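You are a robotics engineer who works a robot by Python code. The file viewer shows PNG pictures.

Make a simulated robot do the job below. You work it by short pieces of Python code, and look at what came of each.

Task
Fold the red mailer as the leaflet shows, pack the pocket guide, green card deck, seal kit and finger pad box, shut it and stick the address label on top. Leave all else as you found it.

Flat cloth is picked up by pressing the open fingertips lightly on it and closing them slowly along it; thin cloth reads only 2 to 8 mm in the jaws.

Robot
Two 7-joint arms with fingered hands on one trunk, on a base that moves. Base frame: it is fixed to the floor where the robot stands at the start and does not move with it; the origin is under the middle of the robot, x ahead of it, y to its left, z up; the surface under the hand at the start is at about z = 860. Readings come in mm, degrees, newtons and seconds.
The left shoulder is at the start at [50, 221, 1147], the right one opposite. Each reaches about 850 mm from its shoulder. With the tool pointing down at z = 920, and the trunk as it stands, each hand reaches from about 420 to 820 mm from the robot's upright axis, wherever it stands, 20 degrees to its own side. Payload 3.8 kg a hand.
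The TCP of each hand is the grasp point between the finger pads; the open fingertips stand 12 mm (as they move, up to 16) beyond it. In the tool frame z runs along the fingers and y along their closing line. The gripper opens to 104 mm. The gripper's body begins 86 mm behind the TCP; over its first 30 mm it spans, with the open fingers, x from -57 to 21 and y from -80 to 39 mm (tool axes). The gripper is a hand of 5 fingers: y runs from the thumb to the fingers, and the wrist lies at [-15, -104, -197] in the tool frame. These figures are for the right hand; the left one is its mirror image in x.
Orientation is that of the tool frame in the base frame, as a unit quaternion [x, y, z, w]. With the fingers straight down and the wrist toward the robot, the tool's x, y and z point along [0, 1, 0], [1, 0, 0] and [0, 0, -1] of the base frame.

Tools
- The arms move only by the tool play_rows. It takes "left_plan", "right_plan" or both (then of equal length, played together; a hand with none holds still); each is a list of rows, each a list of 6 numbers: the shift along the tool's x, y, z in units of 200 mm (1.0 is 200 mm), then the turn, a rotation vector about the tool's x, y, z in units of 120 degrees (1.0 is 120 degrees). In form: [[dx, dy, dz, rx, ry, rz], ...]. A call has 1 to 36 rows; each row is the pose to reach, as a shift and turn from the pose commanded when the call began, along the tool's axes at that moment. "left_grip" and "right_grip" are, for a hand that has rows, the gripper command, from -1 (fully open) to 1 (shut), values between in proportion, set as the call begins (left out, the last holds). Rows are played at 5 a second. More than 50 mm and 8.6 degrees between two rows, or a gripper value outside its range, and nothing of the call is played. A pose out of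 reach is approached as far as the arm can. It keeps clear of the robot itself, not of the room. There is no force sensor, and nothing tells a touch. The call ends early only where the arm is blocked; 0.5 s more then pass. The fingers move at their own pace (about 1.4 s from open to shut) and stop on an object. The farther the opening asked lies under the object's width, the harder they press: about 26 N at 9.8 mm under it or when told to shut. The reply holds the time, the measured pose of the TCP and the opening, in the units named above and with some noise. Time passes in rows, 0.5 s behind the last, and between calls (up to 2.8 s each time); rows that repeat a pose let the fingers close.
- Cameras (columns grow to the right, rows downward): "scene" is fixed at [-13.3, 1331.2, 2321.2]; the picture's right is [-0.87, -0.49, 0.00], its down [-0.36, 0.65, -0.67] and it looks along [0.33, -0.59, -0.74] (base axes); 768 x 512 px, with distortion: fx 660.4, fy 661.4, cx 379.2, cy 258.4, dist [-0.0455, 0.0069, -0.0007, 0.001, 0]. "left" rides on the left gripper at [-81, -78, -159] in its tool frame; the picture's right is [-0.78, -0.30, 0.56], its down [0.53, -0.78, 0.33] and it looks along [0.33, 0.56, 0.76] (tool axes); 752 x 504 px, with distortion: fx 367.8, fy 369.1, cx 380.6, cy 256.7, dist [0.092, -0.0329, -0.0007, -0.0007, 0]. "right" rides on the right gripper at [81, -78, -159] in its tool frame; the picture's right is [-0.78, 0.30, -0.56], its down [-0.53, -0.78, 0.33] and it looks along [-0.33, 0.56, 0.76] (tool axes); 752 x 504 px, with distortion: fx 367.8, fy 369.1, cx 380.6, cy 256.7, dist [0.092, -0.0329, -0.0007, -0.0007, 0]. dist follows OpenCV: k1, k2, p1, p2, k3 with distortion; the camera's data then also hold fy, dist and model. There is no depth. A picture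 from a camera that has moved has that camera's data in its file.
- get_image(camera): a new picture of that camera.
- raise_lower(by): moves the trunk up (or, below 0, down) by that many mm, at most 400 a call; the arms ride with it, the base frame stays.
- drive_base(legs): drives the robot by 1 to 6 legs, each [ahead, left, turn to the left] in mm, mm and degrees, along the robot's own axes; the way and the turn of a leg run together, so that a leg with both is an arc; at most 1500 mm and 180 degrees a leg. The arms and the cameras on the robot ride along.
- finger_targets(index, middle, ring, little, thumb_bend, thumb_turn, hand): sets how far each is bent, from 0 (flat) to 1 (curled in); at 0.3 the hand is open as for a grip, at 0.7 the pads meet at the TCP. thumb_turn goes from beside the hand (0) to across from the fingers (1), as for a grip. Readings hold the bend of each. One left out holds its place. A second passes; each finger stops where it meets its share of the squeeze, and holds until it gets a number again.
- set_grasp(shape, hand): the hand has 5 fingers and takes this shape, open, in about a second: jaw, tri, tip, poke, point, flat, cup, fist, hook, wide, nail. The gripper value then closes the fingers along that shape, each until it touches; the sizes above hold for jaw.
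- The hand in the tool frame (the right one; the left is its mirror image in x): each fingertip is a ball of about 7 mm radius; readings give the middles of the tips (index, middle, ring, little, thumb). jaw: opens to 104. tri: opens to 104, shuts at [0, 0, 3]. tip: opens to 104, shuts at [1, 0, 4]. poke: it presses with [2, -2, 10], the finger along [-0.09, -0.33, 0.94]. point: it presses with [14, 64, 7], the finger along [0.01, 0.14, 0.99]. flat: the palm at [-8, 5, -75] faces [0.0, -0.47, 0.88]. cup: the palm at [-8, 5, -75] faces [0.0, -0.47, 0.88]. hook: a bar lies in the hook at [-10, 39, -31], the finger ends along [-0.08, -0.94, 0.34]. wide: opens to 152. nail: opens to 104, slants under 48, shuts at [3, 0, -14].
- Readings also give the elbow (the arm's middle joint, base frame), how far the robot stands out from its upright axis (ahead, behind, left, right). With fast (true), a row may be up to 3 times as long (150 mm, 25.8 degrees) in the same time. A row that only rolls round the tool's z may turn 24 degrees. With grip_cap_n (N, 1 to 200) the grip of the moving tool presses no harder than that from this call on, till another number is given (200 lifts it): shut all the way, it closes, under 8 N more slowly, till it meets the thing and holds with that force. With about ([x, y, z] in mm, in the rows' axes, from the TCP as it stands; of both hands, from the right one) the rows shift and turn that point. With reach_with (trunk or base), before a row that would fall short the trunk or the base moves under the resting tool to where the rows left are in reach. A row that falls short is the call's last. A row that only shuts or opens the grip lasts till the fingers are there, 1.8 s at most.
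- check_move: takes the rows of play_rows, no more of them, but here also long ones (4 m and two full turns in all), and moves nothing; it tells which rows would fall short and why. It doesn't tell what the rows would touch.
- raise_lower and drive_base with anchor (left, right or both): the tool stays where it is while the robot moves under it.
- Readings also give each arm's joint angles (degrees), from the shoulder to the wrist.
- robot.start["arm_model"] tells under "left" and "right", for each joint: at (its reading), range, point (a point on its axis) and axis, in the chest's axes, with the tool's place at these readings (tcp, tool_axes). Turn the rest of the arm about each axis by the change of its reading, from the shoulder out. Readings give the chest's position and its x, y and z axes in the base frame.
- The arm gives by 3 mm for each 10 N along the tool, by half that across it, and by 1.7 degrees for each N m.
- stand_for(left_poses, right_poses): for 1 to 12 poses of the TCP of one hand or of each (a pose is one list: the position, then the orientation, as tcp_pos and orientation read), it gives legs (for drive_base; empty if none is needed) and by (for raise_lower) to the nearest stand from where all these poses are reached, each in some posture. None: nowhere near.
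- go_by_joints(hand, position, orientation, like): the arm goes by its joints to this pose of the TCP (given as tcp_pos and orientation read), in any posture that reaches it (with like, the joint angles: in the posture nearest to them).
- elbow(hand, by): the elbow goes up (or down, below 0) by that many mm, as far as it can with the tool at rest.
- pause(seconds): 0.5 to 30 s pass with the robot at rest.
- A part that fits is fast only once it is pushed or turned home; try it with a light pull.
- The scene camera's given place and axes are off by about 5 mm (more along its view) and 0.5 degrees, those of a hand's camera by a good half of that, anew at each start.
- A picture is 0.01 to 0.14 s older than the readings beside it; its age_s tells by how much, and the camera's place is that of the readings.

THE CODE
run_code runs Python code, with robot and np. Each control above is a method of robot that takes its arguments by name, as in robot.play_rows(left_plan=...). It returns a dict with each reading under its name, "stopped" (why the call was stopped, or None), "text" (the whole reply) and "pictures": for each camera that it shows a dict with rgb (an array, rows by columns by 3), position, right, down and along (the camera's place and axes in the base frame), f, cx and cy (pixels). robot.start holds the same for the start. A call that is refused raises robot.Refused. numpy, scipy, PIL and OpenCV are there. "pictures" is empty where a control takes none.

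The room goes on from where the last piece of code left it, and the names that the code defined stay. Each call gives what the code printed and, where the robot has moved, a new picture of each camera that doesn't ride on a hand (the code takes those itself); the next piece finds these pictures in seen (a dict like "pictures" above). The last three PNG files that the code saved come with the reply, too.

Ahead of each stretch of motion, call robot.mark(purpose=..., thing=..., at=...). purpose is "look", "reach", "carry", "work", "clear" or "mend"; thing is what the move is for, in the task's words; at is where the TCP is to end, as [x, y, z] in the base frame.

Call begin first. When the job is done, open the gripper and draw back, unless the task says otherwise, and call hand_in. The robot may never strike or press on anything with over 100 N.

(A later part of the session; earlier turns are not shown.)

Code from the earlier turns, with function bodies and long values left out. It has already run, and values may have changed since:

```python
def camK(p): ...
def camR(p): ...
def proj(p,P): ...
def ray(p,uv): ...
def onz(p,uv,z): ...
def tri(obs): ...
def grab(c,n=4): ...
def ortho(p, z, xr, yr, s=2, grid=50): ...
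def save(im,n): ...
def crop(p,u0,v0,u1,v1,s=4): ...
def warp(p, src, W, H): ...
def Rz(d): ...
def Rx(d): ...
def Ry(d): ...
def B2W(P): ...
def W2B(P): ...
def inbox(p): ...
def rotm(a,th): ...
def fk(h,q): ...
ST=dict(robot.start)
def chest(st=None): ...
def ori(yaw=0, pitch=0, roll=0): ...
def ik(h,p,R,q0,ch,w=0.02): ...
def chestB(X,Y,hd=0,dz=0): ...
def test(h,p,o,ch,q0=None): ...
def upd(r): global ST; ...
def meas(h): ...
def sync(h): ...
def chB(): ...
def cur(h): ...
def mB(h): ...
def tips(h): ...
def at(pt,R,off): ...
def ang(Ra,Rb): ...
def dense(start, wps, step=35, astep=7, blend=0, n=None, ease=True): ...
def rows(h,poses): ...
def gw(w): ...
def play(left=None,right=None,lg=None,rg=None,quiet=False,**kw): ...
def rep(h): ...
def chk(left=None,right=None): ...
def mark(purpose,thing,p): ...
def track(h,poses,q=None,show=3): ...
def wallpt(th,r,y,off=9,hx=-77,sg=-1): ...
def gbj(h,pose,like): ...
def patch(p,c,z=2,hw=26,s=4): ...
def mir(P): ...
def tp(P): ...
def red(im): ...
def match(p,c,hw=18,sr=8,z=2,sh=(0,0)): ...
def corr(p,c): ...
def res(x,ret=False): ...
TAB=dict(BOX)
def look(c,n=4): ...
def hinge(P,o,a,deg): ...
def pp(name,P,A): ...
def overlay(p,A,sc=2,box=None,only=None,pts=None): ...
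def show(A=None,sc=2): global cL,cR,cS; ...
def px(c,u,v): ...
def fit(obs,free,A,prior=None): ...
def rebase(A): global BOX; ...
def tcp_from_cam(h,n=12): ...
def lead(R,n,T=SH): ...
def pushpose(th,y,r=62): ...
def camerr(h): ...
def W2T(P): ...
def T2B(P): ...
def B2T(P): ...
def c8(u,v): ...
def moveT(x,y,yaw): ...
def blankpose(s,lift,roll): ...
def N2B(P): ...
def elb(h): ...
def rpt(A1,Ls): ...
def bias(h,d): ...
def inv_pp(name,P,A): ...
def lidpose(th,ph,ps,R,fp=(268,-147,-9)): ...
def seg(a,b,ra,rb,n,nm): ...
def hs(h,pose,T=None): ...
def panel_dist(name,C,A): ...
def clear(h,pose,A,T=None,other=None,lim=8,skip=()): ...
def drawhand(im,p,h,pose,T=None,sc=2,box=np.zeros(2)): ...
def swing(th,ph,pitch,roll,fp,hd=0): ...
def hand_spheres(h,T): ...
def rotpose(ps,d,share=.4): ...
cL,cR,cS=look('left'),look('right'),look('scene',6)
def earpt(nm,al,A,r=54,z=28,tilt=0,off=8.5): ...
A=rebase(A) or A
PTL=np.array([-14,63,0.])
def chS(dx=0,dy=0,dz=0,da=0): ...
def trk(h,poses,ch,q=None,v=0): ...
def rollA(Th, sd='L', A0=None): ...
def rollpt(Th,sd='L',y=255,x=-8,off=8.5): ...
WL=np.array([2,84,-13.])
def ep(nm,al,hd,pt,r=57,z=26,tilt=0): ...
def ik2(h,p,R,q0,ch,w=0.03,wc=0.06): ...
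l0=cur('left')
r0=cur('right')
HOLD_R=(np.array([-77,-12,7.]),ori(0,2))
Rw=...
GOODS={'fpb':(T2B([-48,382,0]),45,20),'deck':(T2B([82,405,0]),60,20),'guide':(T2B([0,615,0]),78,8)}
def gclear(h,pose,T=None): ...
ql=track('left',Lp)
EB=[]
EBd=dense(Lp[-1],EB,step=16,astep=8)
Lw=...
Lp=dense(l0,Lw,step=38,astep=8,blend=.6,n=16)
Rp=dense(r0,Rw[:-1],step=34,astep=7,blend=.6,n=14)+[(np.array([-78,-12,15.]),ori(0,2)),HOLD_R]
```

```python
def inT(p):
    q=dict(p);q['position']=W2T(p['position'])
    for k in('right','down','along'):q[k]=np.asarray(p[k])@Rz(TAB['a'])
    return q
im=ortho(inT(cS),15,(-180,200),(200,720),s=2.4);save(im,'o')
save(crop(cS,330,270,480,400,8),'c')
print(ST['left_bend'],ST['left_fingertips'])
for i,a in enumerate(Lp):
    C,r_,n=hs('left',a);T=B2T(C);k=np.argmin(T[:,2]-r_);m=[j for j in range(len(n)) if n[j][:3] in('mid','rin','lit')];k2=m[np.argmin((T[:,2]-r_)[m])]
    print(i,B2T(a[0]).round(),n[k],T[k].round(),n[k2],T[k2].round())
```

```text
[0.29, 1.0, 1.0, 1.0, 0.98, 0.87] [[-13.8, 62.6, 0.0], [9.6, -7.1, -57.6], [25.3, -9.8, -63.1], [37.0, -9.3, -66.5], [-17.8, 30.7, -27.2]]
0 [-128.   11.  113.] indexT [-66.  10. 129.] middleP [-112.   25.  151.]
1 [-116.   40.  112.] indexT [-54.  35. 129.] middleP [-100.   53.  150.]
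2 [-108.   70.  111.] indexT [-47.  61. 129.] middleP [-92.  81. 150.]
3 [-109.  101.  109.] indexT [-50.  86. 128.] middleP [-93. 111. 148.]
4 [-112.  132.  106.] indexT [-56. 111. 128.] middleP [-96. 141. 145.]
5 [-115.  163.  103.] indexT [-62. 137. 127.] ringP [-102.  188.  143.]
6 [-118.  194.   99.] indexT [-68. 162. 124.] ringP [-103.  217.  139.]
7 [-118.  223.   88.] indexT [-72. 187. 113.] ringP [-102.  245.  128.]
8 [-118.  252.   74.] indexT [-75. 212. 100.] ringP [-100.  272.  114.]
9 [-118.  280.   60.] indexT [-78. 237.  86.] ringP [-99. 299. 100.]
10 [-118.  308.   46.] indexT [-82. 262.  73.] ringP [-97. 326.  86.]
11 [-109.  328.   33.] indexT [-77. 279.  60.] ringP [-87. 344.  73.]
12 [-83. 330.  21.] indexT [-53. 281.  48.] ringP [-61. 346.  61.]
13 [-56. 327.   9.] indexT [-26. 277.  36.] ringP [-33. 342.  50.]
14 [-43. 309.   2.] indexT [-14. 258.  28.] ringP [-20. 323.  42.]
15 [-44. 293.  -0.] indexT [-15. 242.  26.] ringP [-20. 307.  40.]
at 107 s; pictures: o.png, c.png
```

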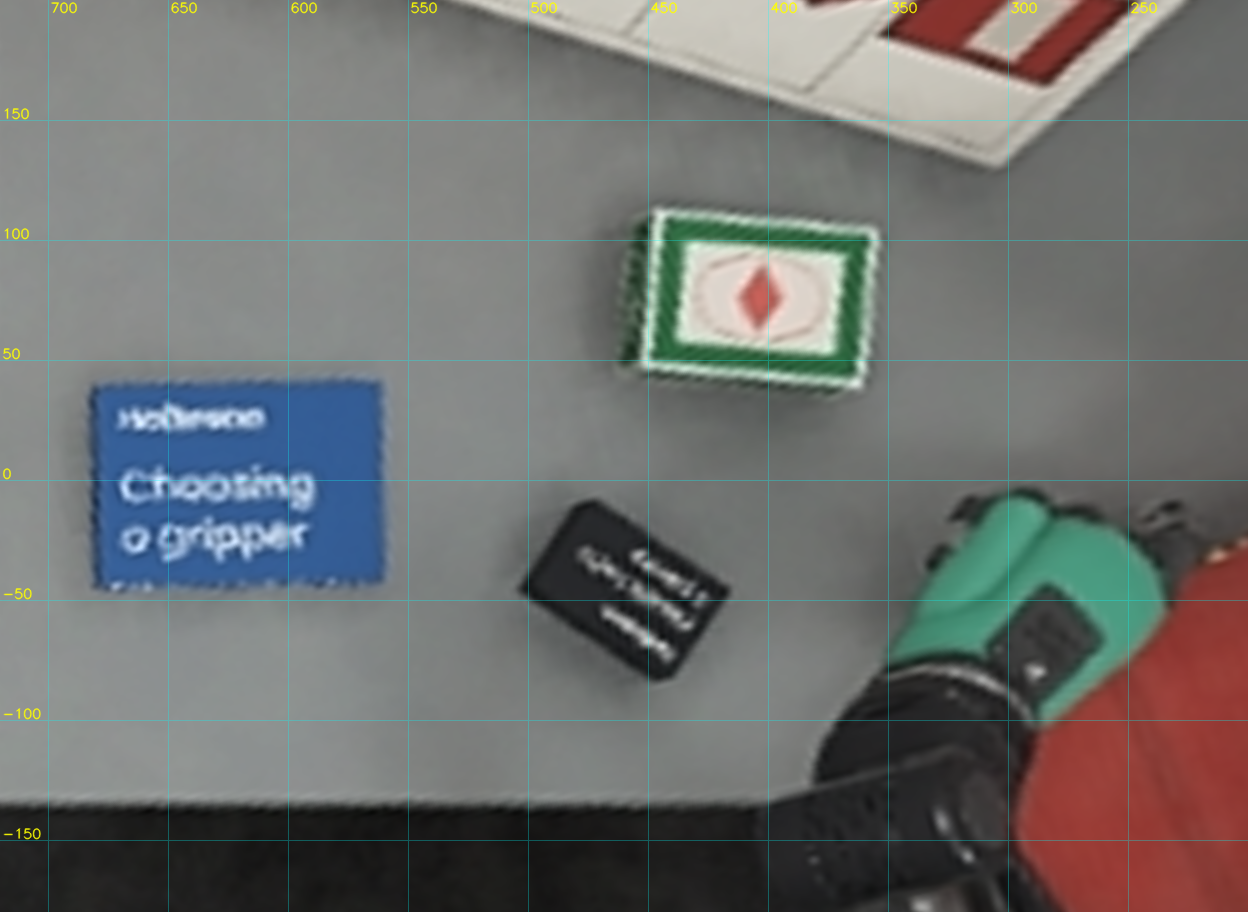

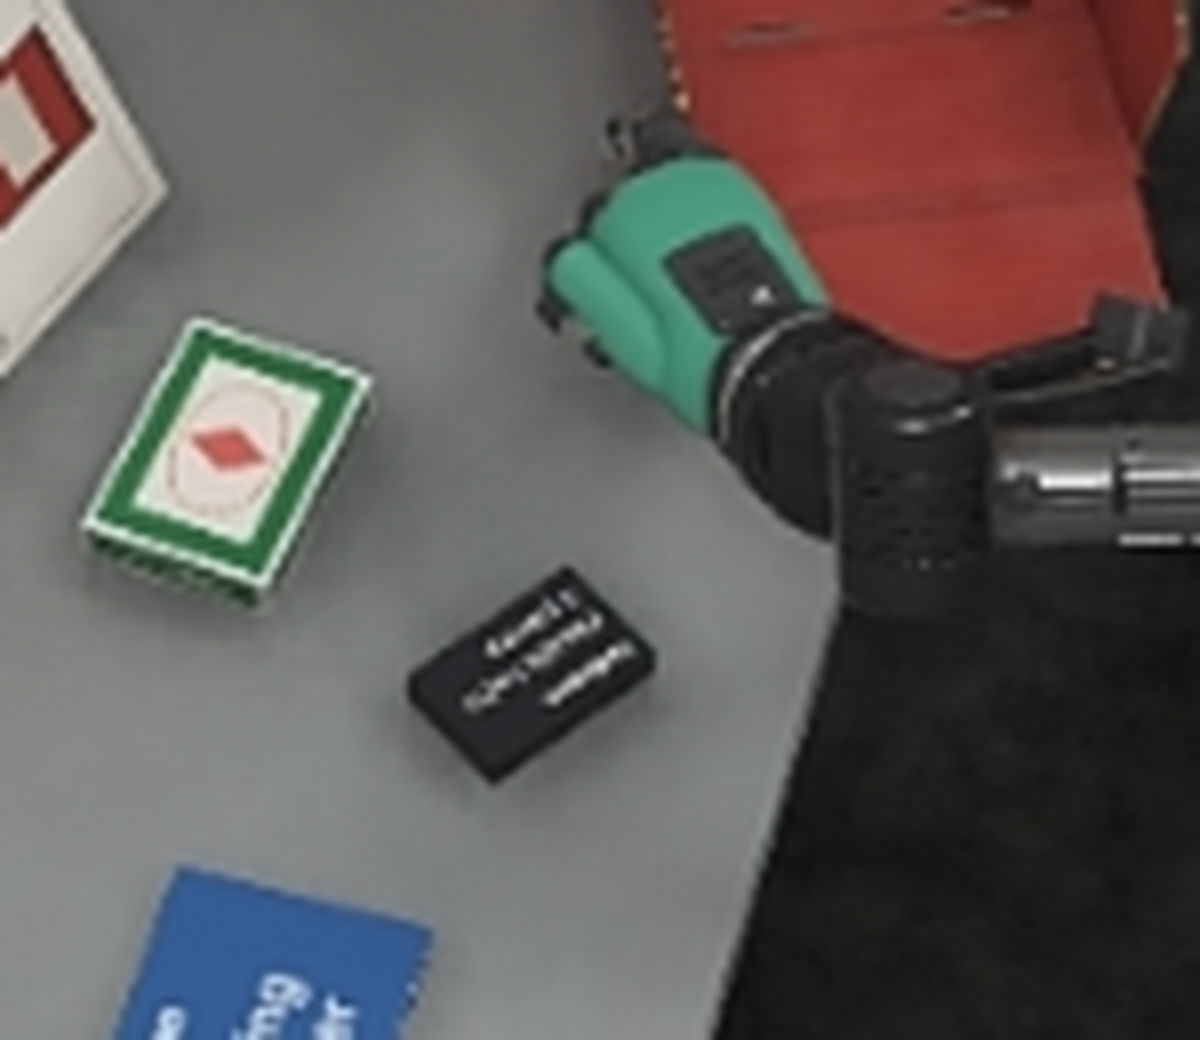

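```python
GOODS['fpb']=(T2B([-45,458,0]),45,20)
l0=cur('left')
EBd=dense(l0,EB,step=15,astep=8)
A1=dict(A,earBL=83)
back=[at(earpt('earBL',95,A,57,26,2)[0],ori(-68,26),PTL),at(earpt('earBL',68,A,62,30,1)[0],ori(-66,26),PTL),at([-20,212,42],ori(-55,27),PTL),at([-95,212,38],ori(-44,27),PTL),ep('earFL',-21,-42,27,r=66,z=30),ep('earFL',-14,-42,27,z=28)]
Bd=dense(EB[-1],back,step=32,astep=8,blend=.5)
EF=[]
for al in (0,20,40,60,80,100,112,123):
    p,B=earpt('earFL',al,A1,57,26,tilt=np.interp(al,[0,60,122],[0,3,3]));ps=at(p,ori(np.interp(al,[0,60,122],[-42,-50,-62]),27),PTL);EF.append(ps)
    print(al,p.round(),clear('left',ps,B,other=hs('right',HOLD_R)))
EFd=dense(Bd[-1],EF,step=15,astep=8)
for a in Bd: print(a[0].round(),clear('left',a,A1,other=hs('right',HOLD_R)))
print(len(EBd),len(Bd),len(EFd))
Q,E=trk('left',EBd+Bd+EFd,chB(),v=3)
chk(EBd+Bd[:36-len(EBd)])
```

```text
0 [-91. 175.  25.] {'indexP>earFL-': 6, 'indexM>earFL-': 1, 'indexT>earFL-': 0}
20 [-71. 175.  28.] {'indexM>earFL-': 4, 'indexT>earFL-': 0}
40 [-52. 167.  31.] {'indexM>earFL-': 6, 'indexT>earFL-': 0}
60 [-36. 154.  32.] {'indexM>earFL-': 8, 'indexT>earFL-': 0}
80 [-27. 136.  34.] {'indexT>earFL-': 0}
100 [-24. 117.  34.] {'indexT>earFL-': 0}
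112 [-25. 105.  34.] {'indexM>earFL-': 8, 'indexT>earFL-': 0}
123 [-29.  94.  33.] {'indexM>earFL-': 7, 'indexT>earFL-': 0}
[ 20. 168.   9.] {'indexP>earBL-': -5, 'indexM>earBL+': -9, 'indexT>earBL+': 2}
[ 19. 199.  12.] {'indexT>earBL-': 7}
[  4. 223.  14.] {}
[-19. 245.  13.] {}
[-42. 263.  13.] {}
[-72. 264.  12.] {}
[-103.  262.   10.] {}
[-129.  253.    6.] {}
[-141.  229.   -2.] {}
[-137.  219.   -4.] {}
11 10 11
0 [ 97. 231.  -0.] e0.0 [ 51.  58. -44.  68. 129. -61. -80.] el [-268.  447.  175.]
3 [ 55. 228.   4.] e0.0 [ 41.  68. -42.  84. 134. -52. -79.] el [-307.  482.  192.]
6 [ 24. 201.   8.] e0.0 [ 36.  74. -42.  96. 135. -41. -75.] el [-326.  498.  210.]
9 [ 20. 160.   9.] e0.0 [ 39.  71. -45. 100. 128. -37. -67.] el [-316.  490.  201.]
12 [ 19. 199.  12.] e0.0 [ 35.  76. -42.  99. 136. -38. -74.] el [-332.  502.  218.]
15 [-42. 263.  13.] e0.0 [  86.  100. -105.  115.  162.  -25.  -94.] el [-410.  531.  285.]
18 [-129.  253.    6.] e0.0 [  88.  118. -116.  136.  161.   -9. -100.] el [-504.  526.  295.]
21 [-130.  221.   -4.] e0.0 [  92.  114. -124.  139.  161.    0. -101.] el [-486.  530.  281.]
24 [-88. 221.   1.] e0.0 [  88.  105. -114.  131.  162.   -4.  -96.] el [-439.  533.  285.]
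27 [-54. 197.   4.] e0.0 [  83.   95. -105.  124.  157.   -9.  -87.] el [-389.  528.  281.]
30 [-42. 157.   5.] e0.0 [  84.   87. -103.  119.  151.  -14.  -82.] el [-347.  517.  270.]
every row is in reach
left fingertips at the last pose, as now bent (base frame): [[327.0, 151.0, 884.0], [240.0, 180.0, 902.0], [236.0, 196.0, 906.0], [235.0, 208.0, 910.0], [286.0, 149.0, 893.0]]
at 107 s; pictures: scene
```

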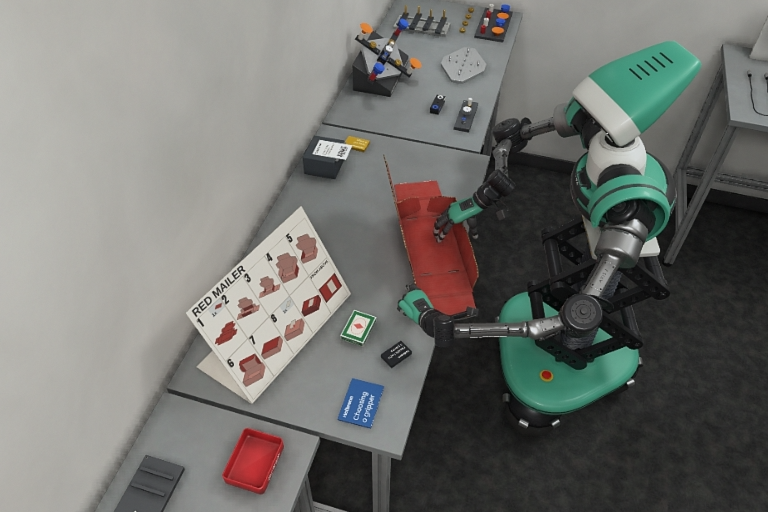

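```python
for pt,h0,h1 in((14,-42,-62),(8,-42,-62),(12,-25,-55)):
    back=[at(earpt('earBL',95,A,57,26,2)[0],ori(-68,26),PTL),at(earpt('earBL',68,A,62,30,1)[0],ori(-66,24),PTL),at([-20,208,40],ori((h0-66)/2,pt+4),PTL),at([-95,208,36],ori(h0-2,pt),PTL),ep('earFL',-21,h0,pt,r=66,z=30),ep('earFL',-14,h0,pt,z=28)]
    Bd=dense(EB[-1],back,step=32,astep=8,blend=.5)
    EF=[];print('---',pt,h0,h1)
    for al in (0,20,40,60,80,100,112,123):
        p,B=earpt('earFL',al,A1,57,26,tilt=np.interp(al,[0,60,122],[0,3,3]));ps=at(p,ori(np.interp(al,[0,122],[h0,h1]),pt+al/20),PTL);EF.append(ps)
        if al in(0,40,100,123):print(al,p.round(),clear('left',ps,B,other=hs('right',HOLD_R)))
    EFd=dense(Bd[-1],EF,step=15,astep=8)
    Q,E=trk('left',EBd+Bd+EFd,chB());print(Q[12::3].round(),E.max().round(1))
```

```text
--- 14 -42 -62
0 [-91. 175.  25.] {'indexP>earFL-': 0, 'indexM>earFL-': -3, 'indexT>earFL-': -2}
40 [-52. 167.  31.] {'indexM>earFL-': 2, 'indexT>earFL-': 0}
100 [-24. 117.  34.] {'indexM>earFL-': 6, 'indexT>earFL-': 0}
123 [-29.  94.  33.] {'indexM>earFL-': 6, 'indexT>earFL-': 0}
[[ 37.  76. -43. 100. 133. -38. -71.]
 [ 35. 101. -53. 118. 151. -21. -76.]
 [ 38. 118. -66. 140. 156.  -2. -75.]
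 [ 27. 115. -56. 142. 162.   6. -79.]
 [ 18. 111. -43. 133. 162.  -1. -79.]
 [ -3. 106. -19. 125. 158.  -7. -77.]
 [-31. 105.  11. 120. 159. -11. -80.]] 8.1
--- 8 -42 -62
0 [-91. 175.  25.] {'indexP>earFL-': -2, 'indexM>earFL-': -5, 'indexT>earFL-': -3}
40 [-52. 167.  31.] {'indexP>earFL-': 4, 'indexM>earFL-': -1, 'indexT>earFL-': 0}
100 [-24. 117.  34.] {'indexM>earFL-': 4, 'indexT>earFL-': 0}
123 [-29.  94.  33.] {'indexM>earFL-': 5, 'indexT>earFL-': 0}
[[ 37.  76. -43. 100. 133. -38. -71.]
 [ 32. 101. -46. 118. 131. -25. -54.]
 [ 23. 124. -49. 140. 133.  -2. -44.]
 [  3. 129. -33. 142. 129.  10. -32.]
 [  5. 119. -29. 134. 126.  -1. -34.]
 [ -6. 109. -12. 125. 124. -11. -37.]
 [-30. 107.  14. 121. 128. -14. -46.]] 9.8
--- 12 -25 -55
0 [-91. 175.  25.] {'indexP>earFL-': 1, 'indexM>earFL-': -2, 'indexT>earFL-': -1}
40 [-52. 167.  31.] {'indexP>earFL-': 8, 'indexM>earFL-': 1, 'indexT>earFL-': 0}
100 [-24. 117.  34.] {'indexM>earFL-': 5, 'indexT>earFL-': 0}
123 [-29.  94.  33.] {'indexM>earFL-': 5, 'indexT>earFL-': 0}
[[ 37.  76. -43. 100. 133. -38. -71.]
 [ 31. 102. -49. 121. 139. -14. -60.]
 [ 19. 123. -49. 142. 149.  11. -53.]
 [  6. 118. -38. 142. 162.  16. -60.]
 [  4. 120. -33. 142. 162.  19. -61.]
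 [ -1. 117. -24. 137. 161.  13. -64.]
 [-17. 112.  -6. 128. 157.   4. -68.]] 47.4
at 107 s; pictures: none, as the robot has not moved
```

```python
for pt,h0,h1 in((24,-70,-70),(16,-76,-72),(26,-60,-66)):
    back=[at(earpt('earBL',95,A,57,26,2)[0],ori(-68,26),PTL),at(earpt('earBL',68,A,62,30,1)[0],ori(-68,25),PTL),at([-20,208,40],ori((h0-68)/2,pt),PTL),at([-95,208,36],ori(h0,pt),PTL),ep('earFL',-19,h0,pt,r=70,z=30),ep('earFL',-12,h0,pt,z=28)]
    Bd=dense(EB[-1],back,step=32,astep=8,blend=.5)
    EF=[];print('---',pt,h0,h1)
    for al in (0,20,40,60,80,100,112,123):
        p,B=earpt('earFL',al,A1,57,26,tilt=np.interp(al,[0,60,122],[0,3,3]));ps=at(p,ori(np.interp(al,[0,122],[h0,h1]),pt),PTL);EF.append(ps)
        if al in(0,40,100,123):print(al,p.round(),clear('left',ps,B,other=hs('right',HOLD_R)))
    EFd=dense(Bd[-1],EF,step=15,astep=8)
    print([clear('left',a,A1) for a in Bd[3:]])
    Q,E=trk('left',EBd+Bd+EFd,chB());print(Q[12::3].round(),E.max().round(1))
```

```text
--- 24 -70 -70
0 [-91. 175.  25.] {'indexP>earFL-': -1, 'indexM>earFL-': -5, 'indexT>earFL-': -2}
40 [-52. 167.  31.] {'indexM>earFL-': 3, 'indexT>earFL-': 0}
100 [-24. 117.  34.] {'indexM>earFL-': 8, 'indexT>earFL-': 0}
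123 [-29.  94.  33.] {'indexM>earFL-': 7, 'indexT>earFL-': 0}
[{}, {}, {}, {}, {}, {'indexP>earFL-': 7, 'indexM>earFL-': 7}]
[[  36.   75.  -42.   98.  135.  -40.  -73.]
 [  30.   94.  -48.  104.  162.  -41.  -97.]
 [  64.  103.  -88.  120.  162.  -34. -102.]
 [  64.   98.  -86.  116.  159.  -34.  -98.]
 [  66.   91.  -83.  111.  154.  -35.  -90.]
 [  68.   85.  -82.  109.  147.  -32.  -82.]
 [  69.   82.  -84.  112.  141.  -27.  -75.]] 0.1
--- 16 -76 -72
0 [-91. 175.  25.] {'indexP>earFL-': -3, 'indexM>earFL-': -8, 'indexT>earFL-': -3}
40 [-52. 167.  31.] {'indexP>earFL-': 5, 'indexM>earFL-': 0, 'indexT>earFL-': 0}
100 [-24. 117.  34.] {'indexM>earFL-': 5, 'indexT>earFL-': 0}
123 [-29.  94.  33.] {'indexM>earFL-': 6, 'indexT>earFL-': 0}
[{}, {}, {}, {}, {}, {'indexP>earFL-': 4, 'indexM>earFL-': 4}]
[[ 36.  75. -42.  98. 135. -40. -73.]
 [ 33.  91. -43. 104. 142. -46. -79.]
 [ 34. 102. -54. 119. 153. -37. -91.]
 [ 33.  96. -49. 114. 145. -39. -83.]
 [ 36.  86. -45. 109. 132. -43. -70.]
 [ 41.  79. -47. 109. 120. -42. -57.]] 0.0
--- 26 -60 -66
0 [-91. 175.  25.] {'indexP>earFL-': 2, 'indexM>earFL-': -2, 'indexT>earFL-': -1}
40 [-52. 167.  31.] {'indexM>earFL-': 4, 'indexT>earFL-': 0}
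100 [-24. 117.  34.] {'indexT>earFL-': 0}
123 [-29.  94.  33.] {'indexM>earFL-': 7, 'indexT>earFL-': 0}
[{}, {}, {}, {}, {}, {}, {}]
[[  37.   75.  -43.   98.  134.  -40.  -73.]
 [  66.   94.  -84.  106.  162.  -35.  -96.]
 [  81.  109. -105.  124.  162.  -28. -101.]
 [  81.  105. -106.  126.  162.  -22. -101.]
 [  81.   98. -103.  119.  160.  -25.  -95.]
 [  82.   90. -101.  114.  156.  -24.  -89.]
 [  83.   85. -101.  114.  150.  -21.  -82.]] 0.2
at 107 s; pictures: none, as the robot has not moved
```

```python
pt,h0,h1=18,-72,-70
back=[at(earpt('earBL',95,A,57,26,2)[0],ori(-68,26),PTL),at(earpt('earBL',66,A,62,30,1)[0],ori(-68,24),PTL),at([-20,208,40],ori(-70,20),PTL),at([-97,210,36],ori(h0,pt),PTL),ep('earFL',-21,h0,pt,r=70,z=30),ep('earFL',-15,h0,pt,z=28)]
Bd=dense(EB[-1],back,step=30,astep=8,blend=.5)
EF=[at(earpt('earFL',al,A1,57,26,tilt=np.interp(al,[0,60,122],[0,3,3]))[0],ori(np.interp(al,[0,122],[h0,h1]),pt+al/30),PTL) for al in (0,20,40,60,80,100,112,123)]
EFd=dense(Bd[-1],EF,step=15,astep=8)
HOLD_R=(np.array([-77,-12,4.]),ori(0,2))
mark('work','left back ear of the mailer',EB[-1][0])
r=play([l0]+EBd+[EBd[-1]]*2,[HOLD_R])
c1=look('right',2);save(overlay(c1,dict(A,earBL=122),2),'r1')
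if not r['stopped']:
    mark('reach','left front ear of the mailer',Bd[-1][0])
    r=play(Bd)
    cL,cR=look('left'),look('right');save(overlay(cL,A1,2),'l');save(overlay(cR,A1,2),'r')
```

```text
left t 110.6 tcp [ 24.  157.2   7.1] err [ 1.8  4.3 -1.5] aerr 0.5 w 95.9 q [ 42.  70. -48.  99. 129. -37. -68.]
   tips [[32.9, 100.1, 35.1], [20.9, 190.5, 55.5], [33.6, 200.9, 59.2], [44.1, 206.3, 62.5], [13.2, 136.3, 45.1]]
right t 110.6 tcp [-75.5 -11.1  10.2] err [1.5 0.9 6.2] aerr 1.9 w 97.2 q [ 61.  22. -71. 116.  21. -92.  66.]
   tips [[-19.5, -5.8, 11.5], [-18.3, -22.7, 10.3], [-18.3, -39.2, 12.7], [-21.3, -54.8, 33.6], [-133.0, -10.9, 4.3]]
left t 113.1 tcp [-109.   237.3    2.7] err [ 1.5  5.2 -1.9] aerr 0.1 w 95.9 q [ 42. 101. -63. 120. 153. -32. -91.]
   tips [[-103.9, 176.3, 21.8], [-107.5, 263.6, 55.3], [-93.9, 272.5, 59.8], [-82.9, 276.6, 63.2], [-119.5, 212.0, 38.0]]
at 113 s; pictures: scene, r1.png, l.png, r.png
```

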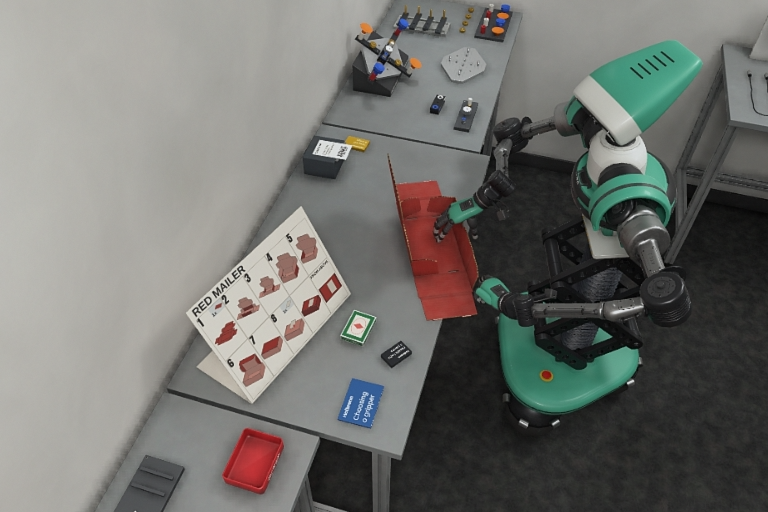

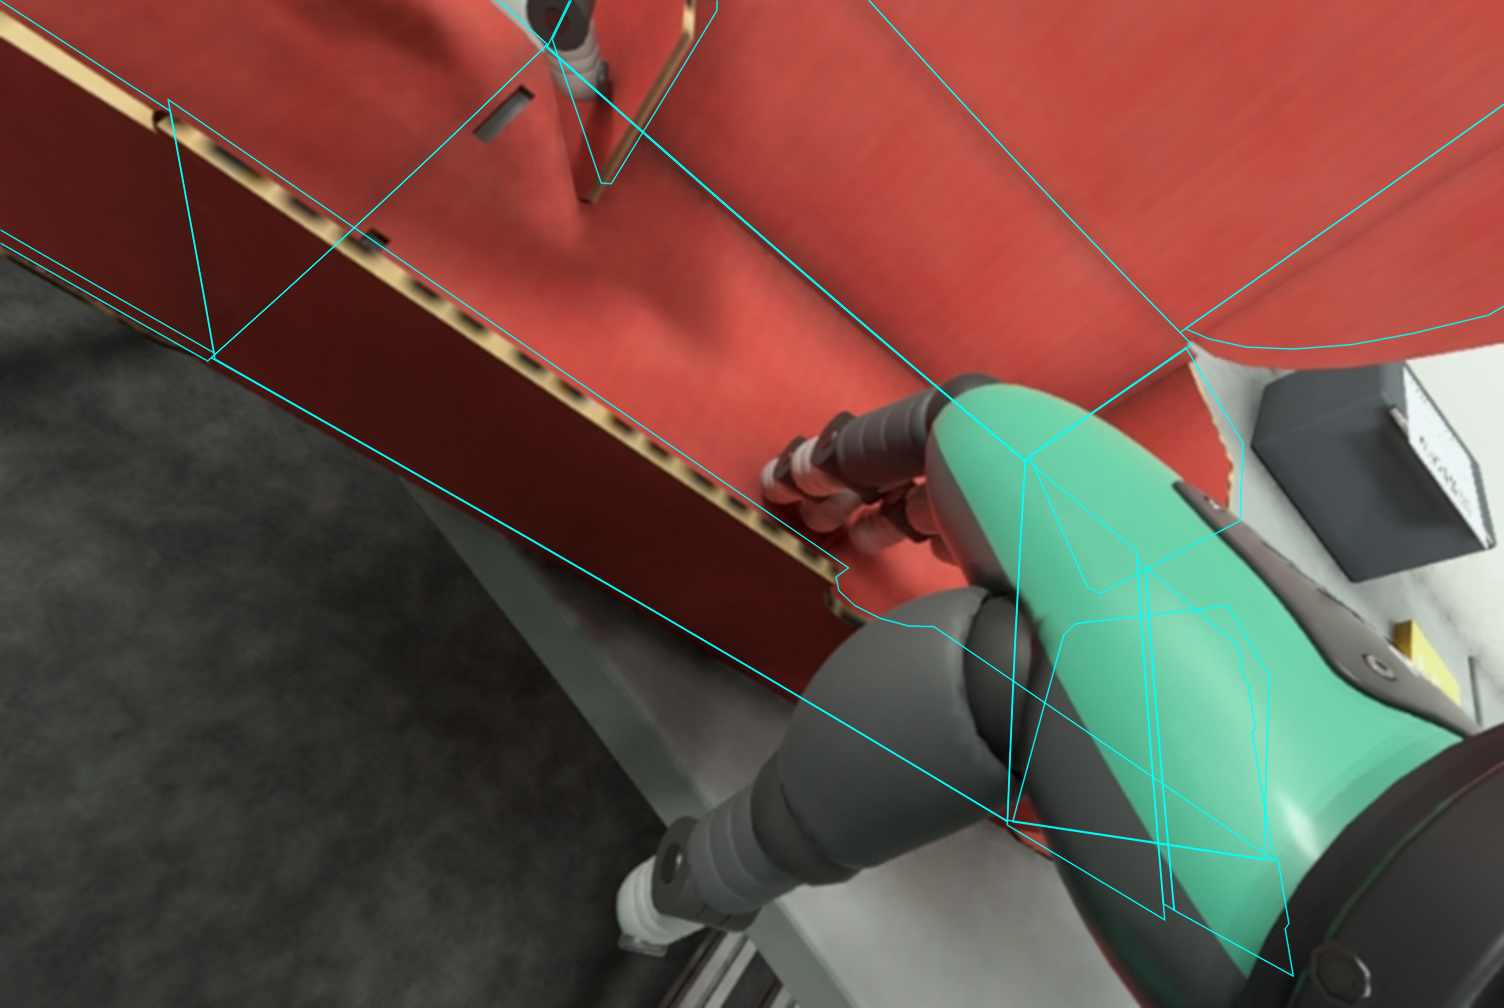

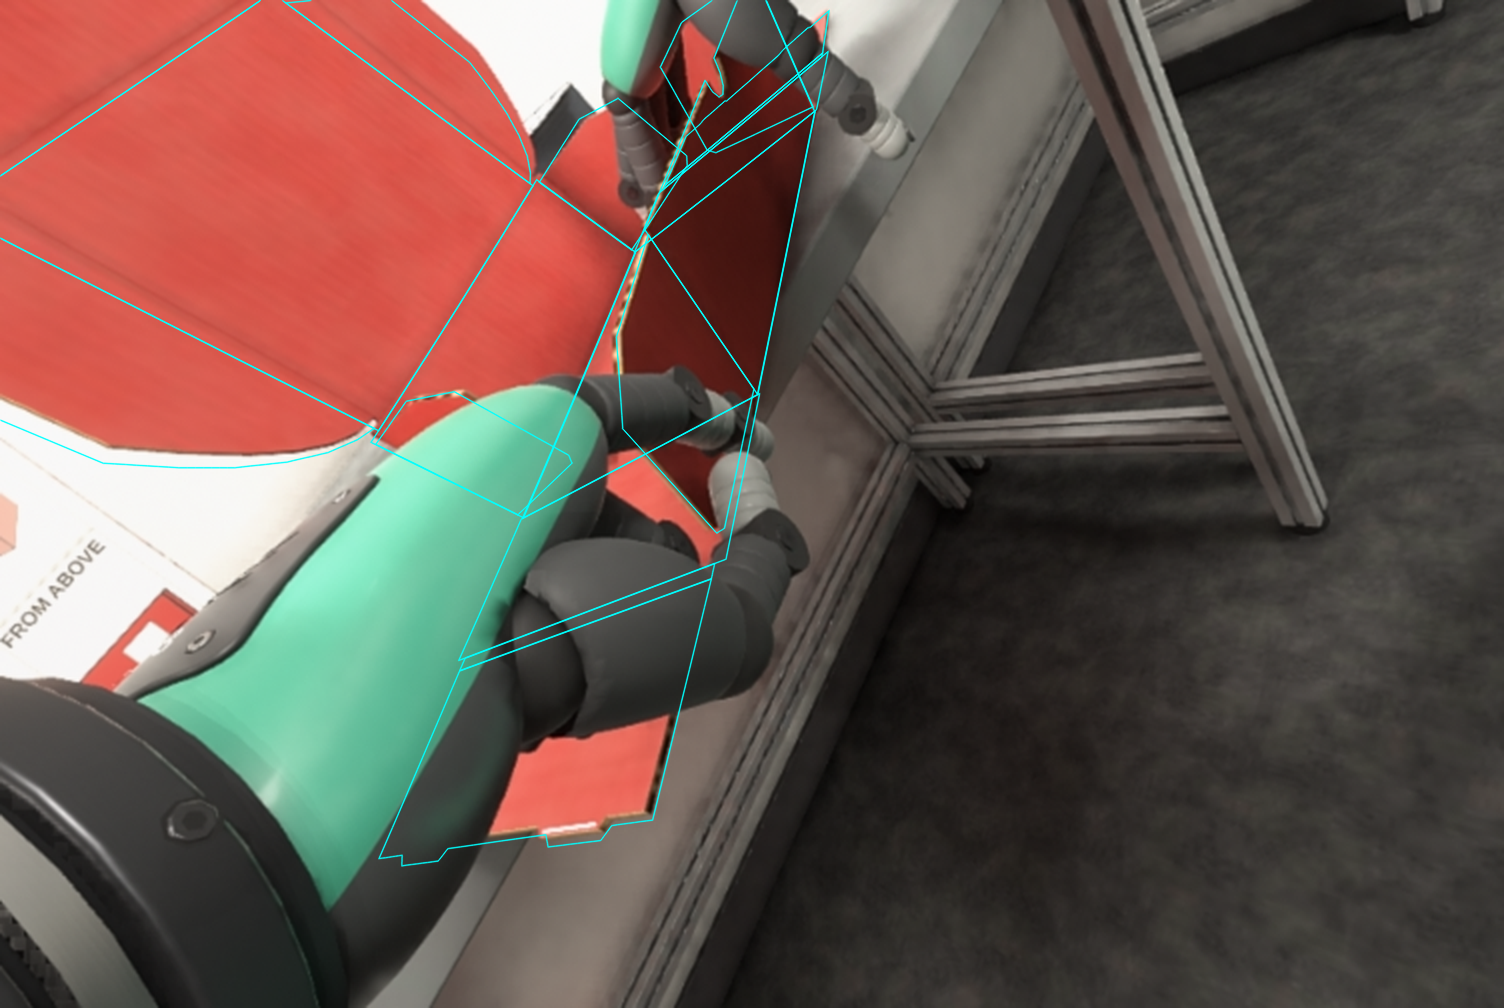

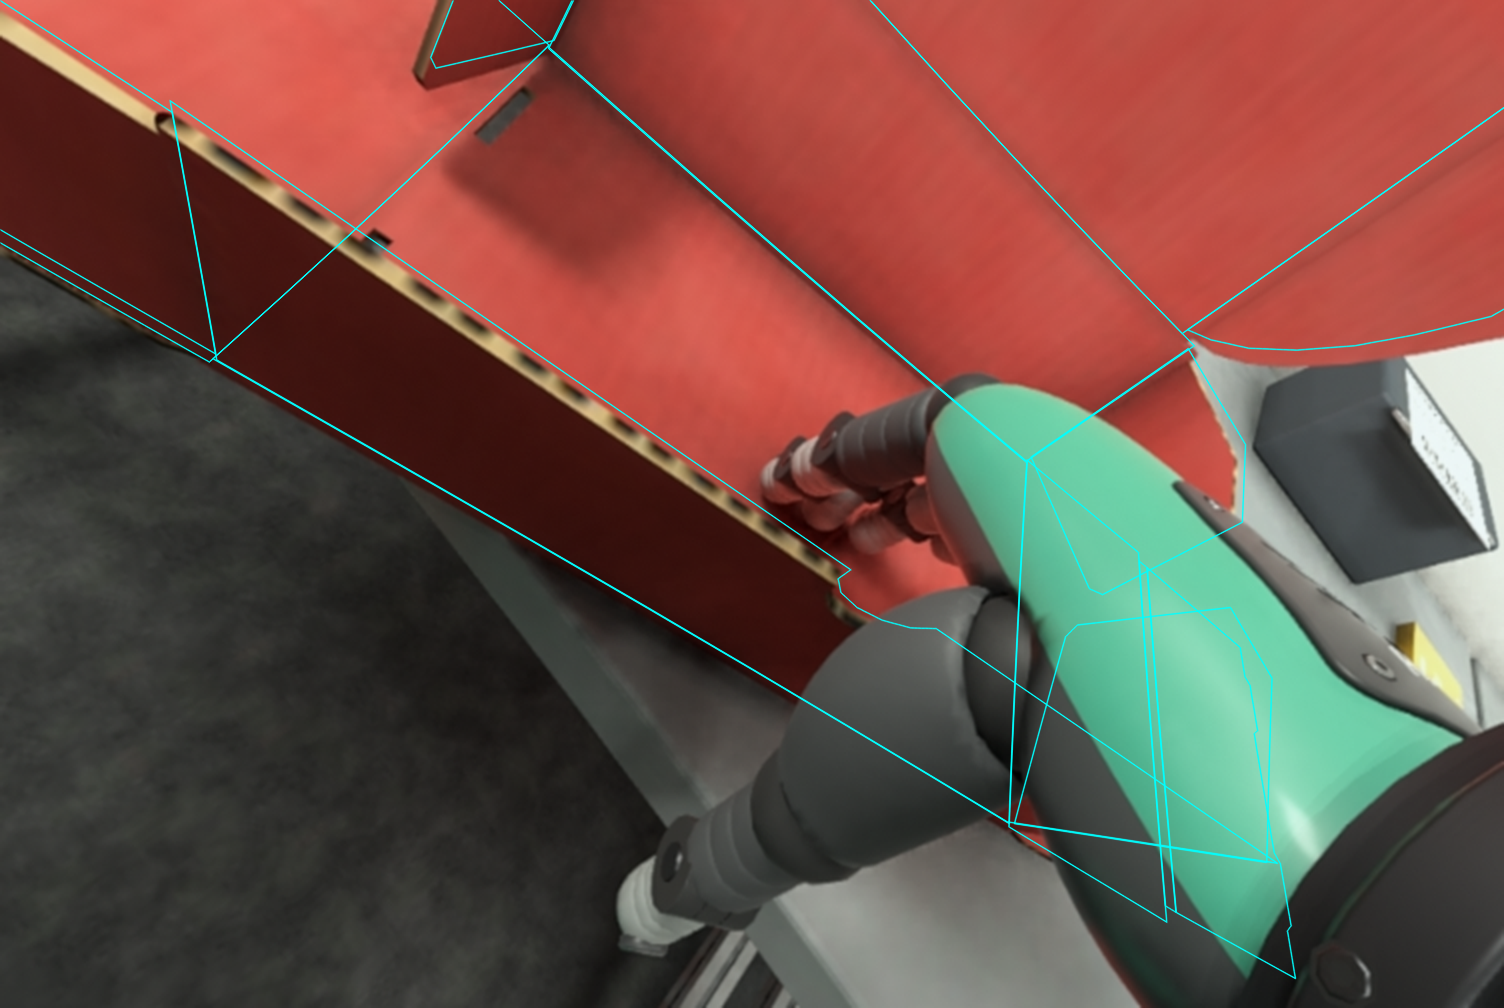

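```python
bias('left',[1.5,4.5,-1.5])
A=dict(A1,back=78.5)
l0=cur('left');EFd=dense(l0,EF,step=15,astep=8)
A2=dict(A,earFL=83)
for h0,p0 in((-60,40),(-72,35),(-72,42),(-80,32)):
    def hp(T_): return ori(np.interp(T_,[0,60,150],[h0,(h0-88)/2,-88]),np.interp(T_,[0,30,90,185],[p0,p0-4,25,8]))
    out=[at(earpt('earFL',95,A,57,26,2)[0],ori(-70,22),PTL),at(earpt('earFL',66,A,62,32,1)[0],ori(-70,22),PTL),at([-40,235,45],ori(h0,28),PTL),at([-45,300,20],ori(h0,p0),PTL)]
    pre=at([-42,305,-8],ori(h0,p0),WL)
    roll=[pre,at([-30,275,-26],ori(h0,p0),WL),at([-25,252,-26],ori(h0,p0),WL)]+[at(rollpt(T_,x=np.interp(T_,[0,45],[-25,-12]))[0],hp(T_),WL) for T_ in range(0,190,15)]+[(np.array([-8,117,32.]),ori(-88,8))]
    Q,E=trk('left',EFd+dense(EF[-1],out+roll,step=35,astep=8,ease=False),chB());print(h0,p0,E.max().round(1));print(Q[10::3].round())
```

```text
-60 40 58.6
[[  47.   81.  -59.  112.  129.  -30.  -64.]
 [  59.   96.  -78.  110.  162.  -34.  -96.]
 [ 129.  111. -145.   98.  162.  -50. -107.]
 [ 120.  107. -145.  104.  162.  -37. -110.]
 [ 128.  101. -145.  100.  162.  -47. -104.]
 [ 135.   89. -141.  102.  155.  -52.  -87.]
 [ 132.   66. -139.  101.  155.  -48.  -80.]]
-72 35 53.6
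[[  47.   81.  -59.  112.  129.  -30.  -64.]
 [  44.   92.  -60.  104.  160.  -42.  -96.]
 [ 128.  100. -145.   91.  162.  -59. -108.]
 [ 120.   97. -145.   96.  162.  -46. -112.]
 [ 128.   93. -145.   94.  162.  -55. -105.]
 [  50.   85.  -53.   97.  150.  -59.  -86.]
 [  64.   70.  -57.  101.  122.  -62.  -60.]]
-72 42 76.0
[[  47.   81.  -59.  112.  129.  -30.  -64.]
 [  44.   92.  -60.  104.  160.  -42.  -96.]
 [ 129.  104. -145.   93.  162.  -58. -109.]
 [ 120.  100. -145.   99.  162.  -46. -113.]
 [ 128.   97. -145.   97.  162.  -53. -106.]
 [  67.   86.  -72.   96.  154.  -58.  -89.]
 [  78.   72.  -73.  101.  128.  -59.  -63.]]
-80 32 0.0
[[  47.   81.  -59.  112.  129.  -30.  -64.]
 [  43.   89.  -58.  100.  156.  -48.  -95.]
 [  19.   82.  -35.   76.  162.  -72. -110.]
 [  21.   72.  -38.   69.  156.  -71. -114.]
 [  25.   80.  -36.   82.  153.  -68. -102.]
 [  36.   80.  -34.   93.  143.  -66.  -83.]
 [  53.   66.  -42.  100.  117.  -67.  -58.]]
at 113 s; pictures: none, as the robot has not moved
```

```python
h0,p0=-80,32
pre=at([-35,303,-22],ori(h0,p0),WL)
out=[at(earpt('earFL',95,A,57,26,2)[0],ori(-70,22),PTL),at(earpt('earFL',64,A,62,32,1)[0],ori(-71,22),PTL),at([-42,235,42],ori(-76,25),PTL),at([-48,305,22],ori(h0,30),PTL),pre]
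Od=dense(EF[-1],out,step=32,astep=8,blend=.5)
print([clear('left',a,A2) for a in Od[2:]],[gclear('left',a) for a in Od[2:]])
chk(EFd+Od)
mark('work','left front ear of the mailer',EF[-1][0])
r=play(EFd+[EFd[-1]]*2)
c1=look('right',2);save(overlay(c1,dict(A,earFL=122),2),'r1')
```

```text
[{}, {}, {}, {}, {}, {}, {}, {}] [{}, {}, {}, {}, {}, {}, {}, {}]
every row is in reach
left fingertips at the last pose, as now bent (base frame): [[282.0, 288.0, 816.0], [231.0, 365.0, 827.0], [237.0, 380.0, 830.0], [243.0, 390.0, 834.0], [249.0, 312.0, 822.0]]
left t 116.8 tcp [-35.9 152.6   9.9] err [-0.3 -1.3  0.4] aerr 0.2 w 95.9 q [ 45.  80. -57. 112. 129. -30. -64.]
   tips [[-29.7, 94.5, 32.8], [-36.5, 182.6, 60.5], [-23.4, 192.3, 64.6], [-12.6, 197.0, 67.9], [-46.4, 129.5, 46.7]]
at 117 s; pictures: scene, r1.png
```

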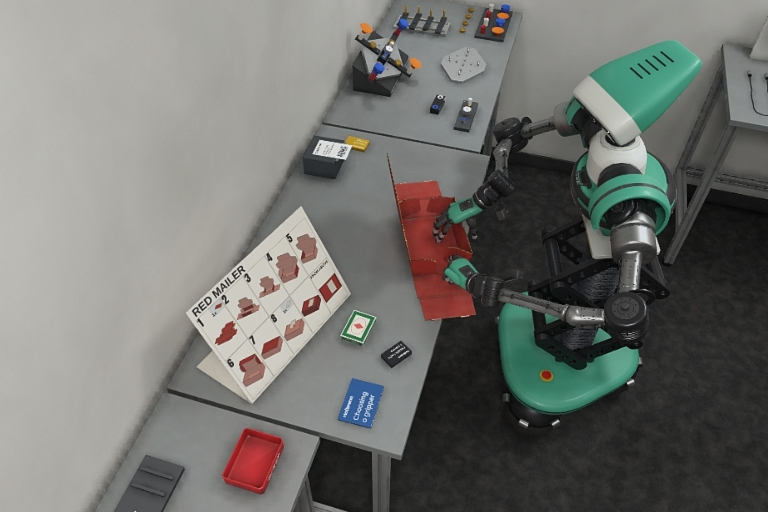

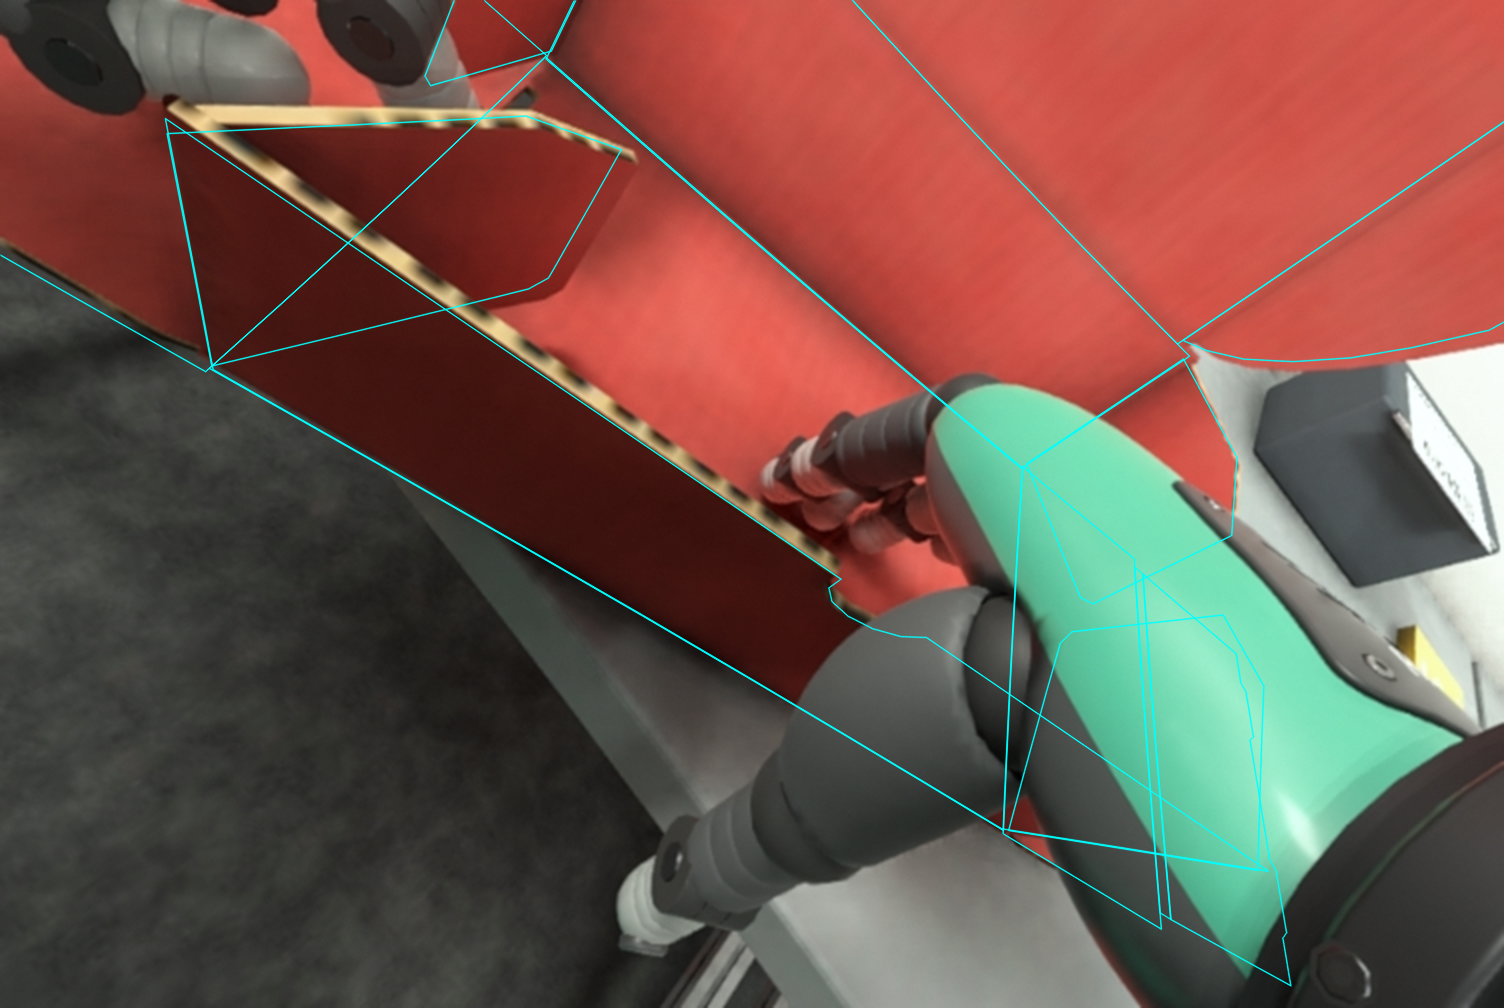

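```python
mark('reach','left side wall of the mailer',pre[0])
r=play(Od)
if not r['stopped']:
    r=upd(robot.set_grasp(shape='wide',hand='left'));rep('left');print(ST['left_fingertips'],ST['left_bend'])
    A=A2;show(A)
```

```text
left t 120.6 tcp [-49.7 365.  -78.6] err [-1.6 -1.  -1.1] aerr 0.2 w 95.9 q [   7.   50.   10.   66.  119.  -90. -100.]
   tips [[-53.5, 310.7, -45.6], [-46.7, 402.8, -33.6], [-32.1, 410.7, -30.5], [-20.8, 414.1, -27.3], [-65.2, 350.5, -39.2]]
left t 121.5 tcp [-49.4 365.1 -78.2] err [-1.2 -0.9 -0.7] aerr 0.2 w 126.6 q [   7.   50.   10.   66.  119.  -90. -100.]
   tips [[-44.5, 302.9, -23.2], [-27.4, 309.7, -29.6], [-12.2, 311.6, -25.8], [4.0, 332.0, -19.3], [-65.8, 436.2, -110.8]]
[[-6.1, 81.8, -13.5], [11.9, 75.3, -10.1], [27.2, 78.0, -12.9], [46.7, 66.9, -27.6], [-3.7, -79.1, -11.2]] [0.15, 0.2, 0.17, 0.16, 0.0, 0.81]
at 122 s; pictures: scene, l.png, r.png, s.png
```

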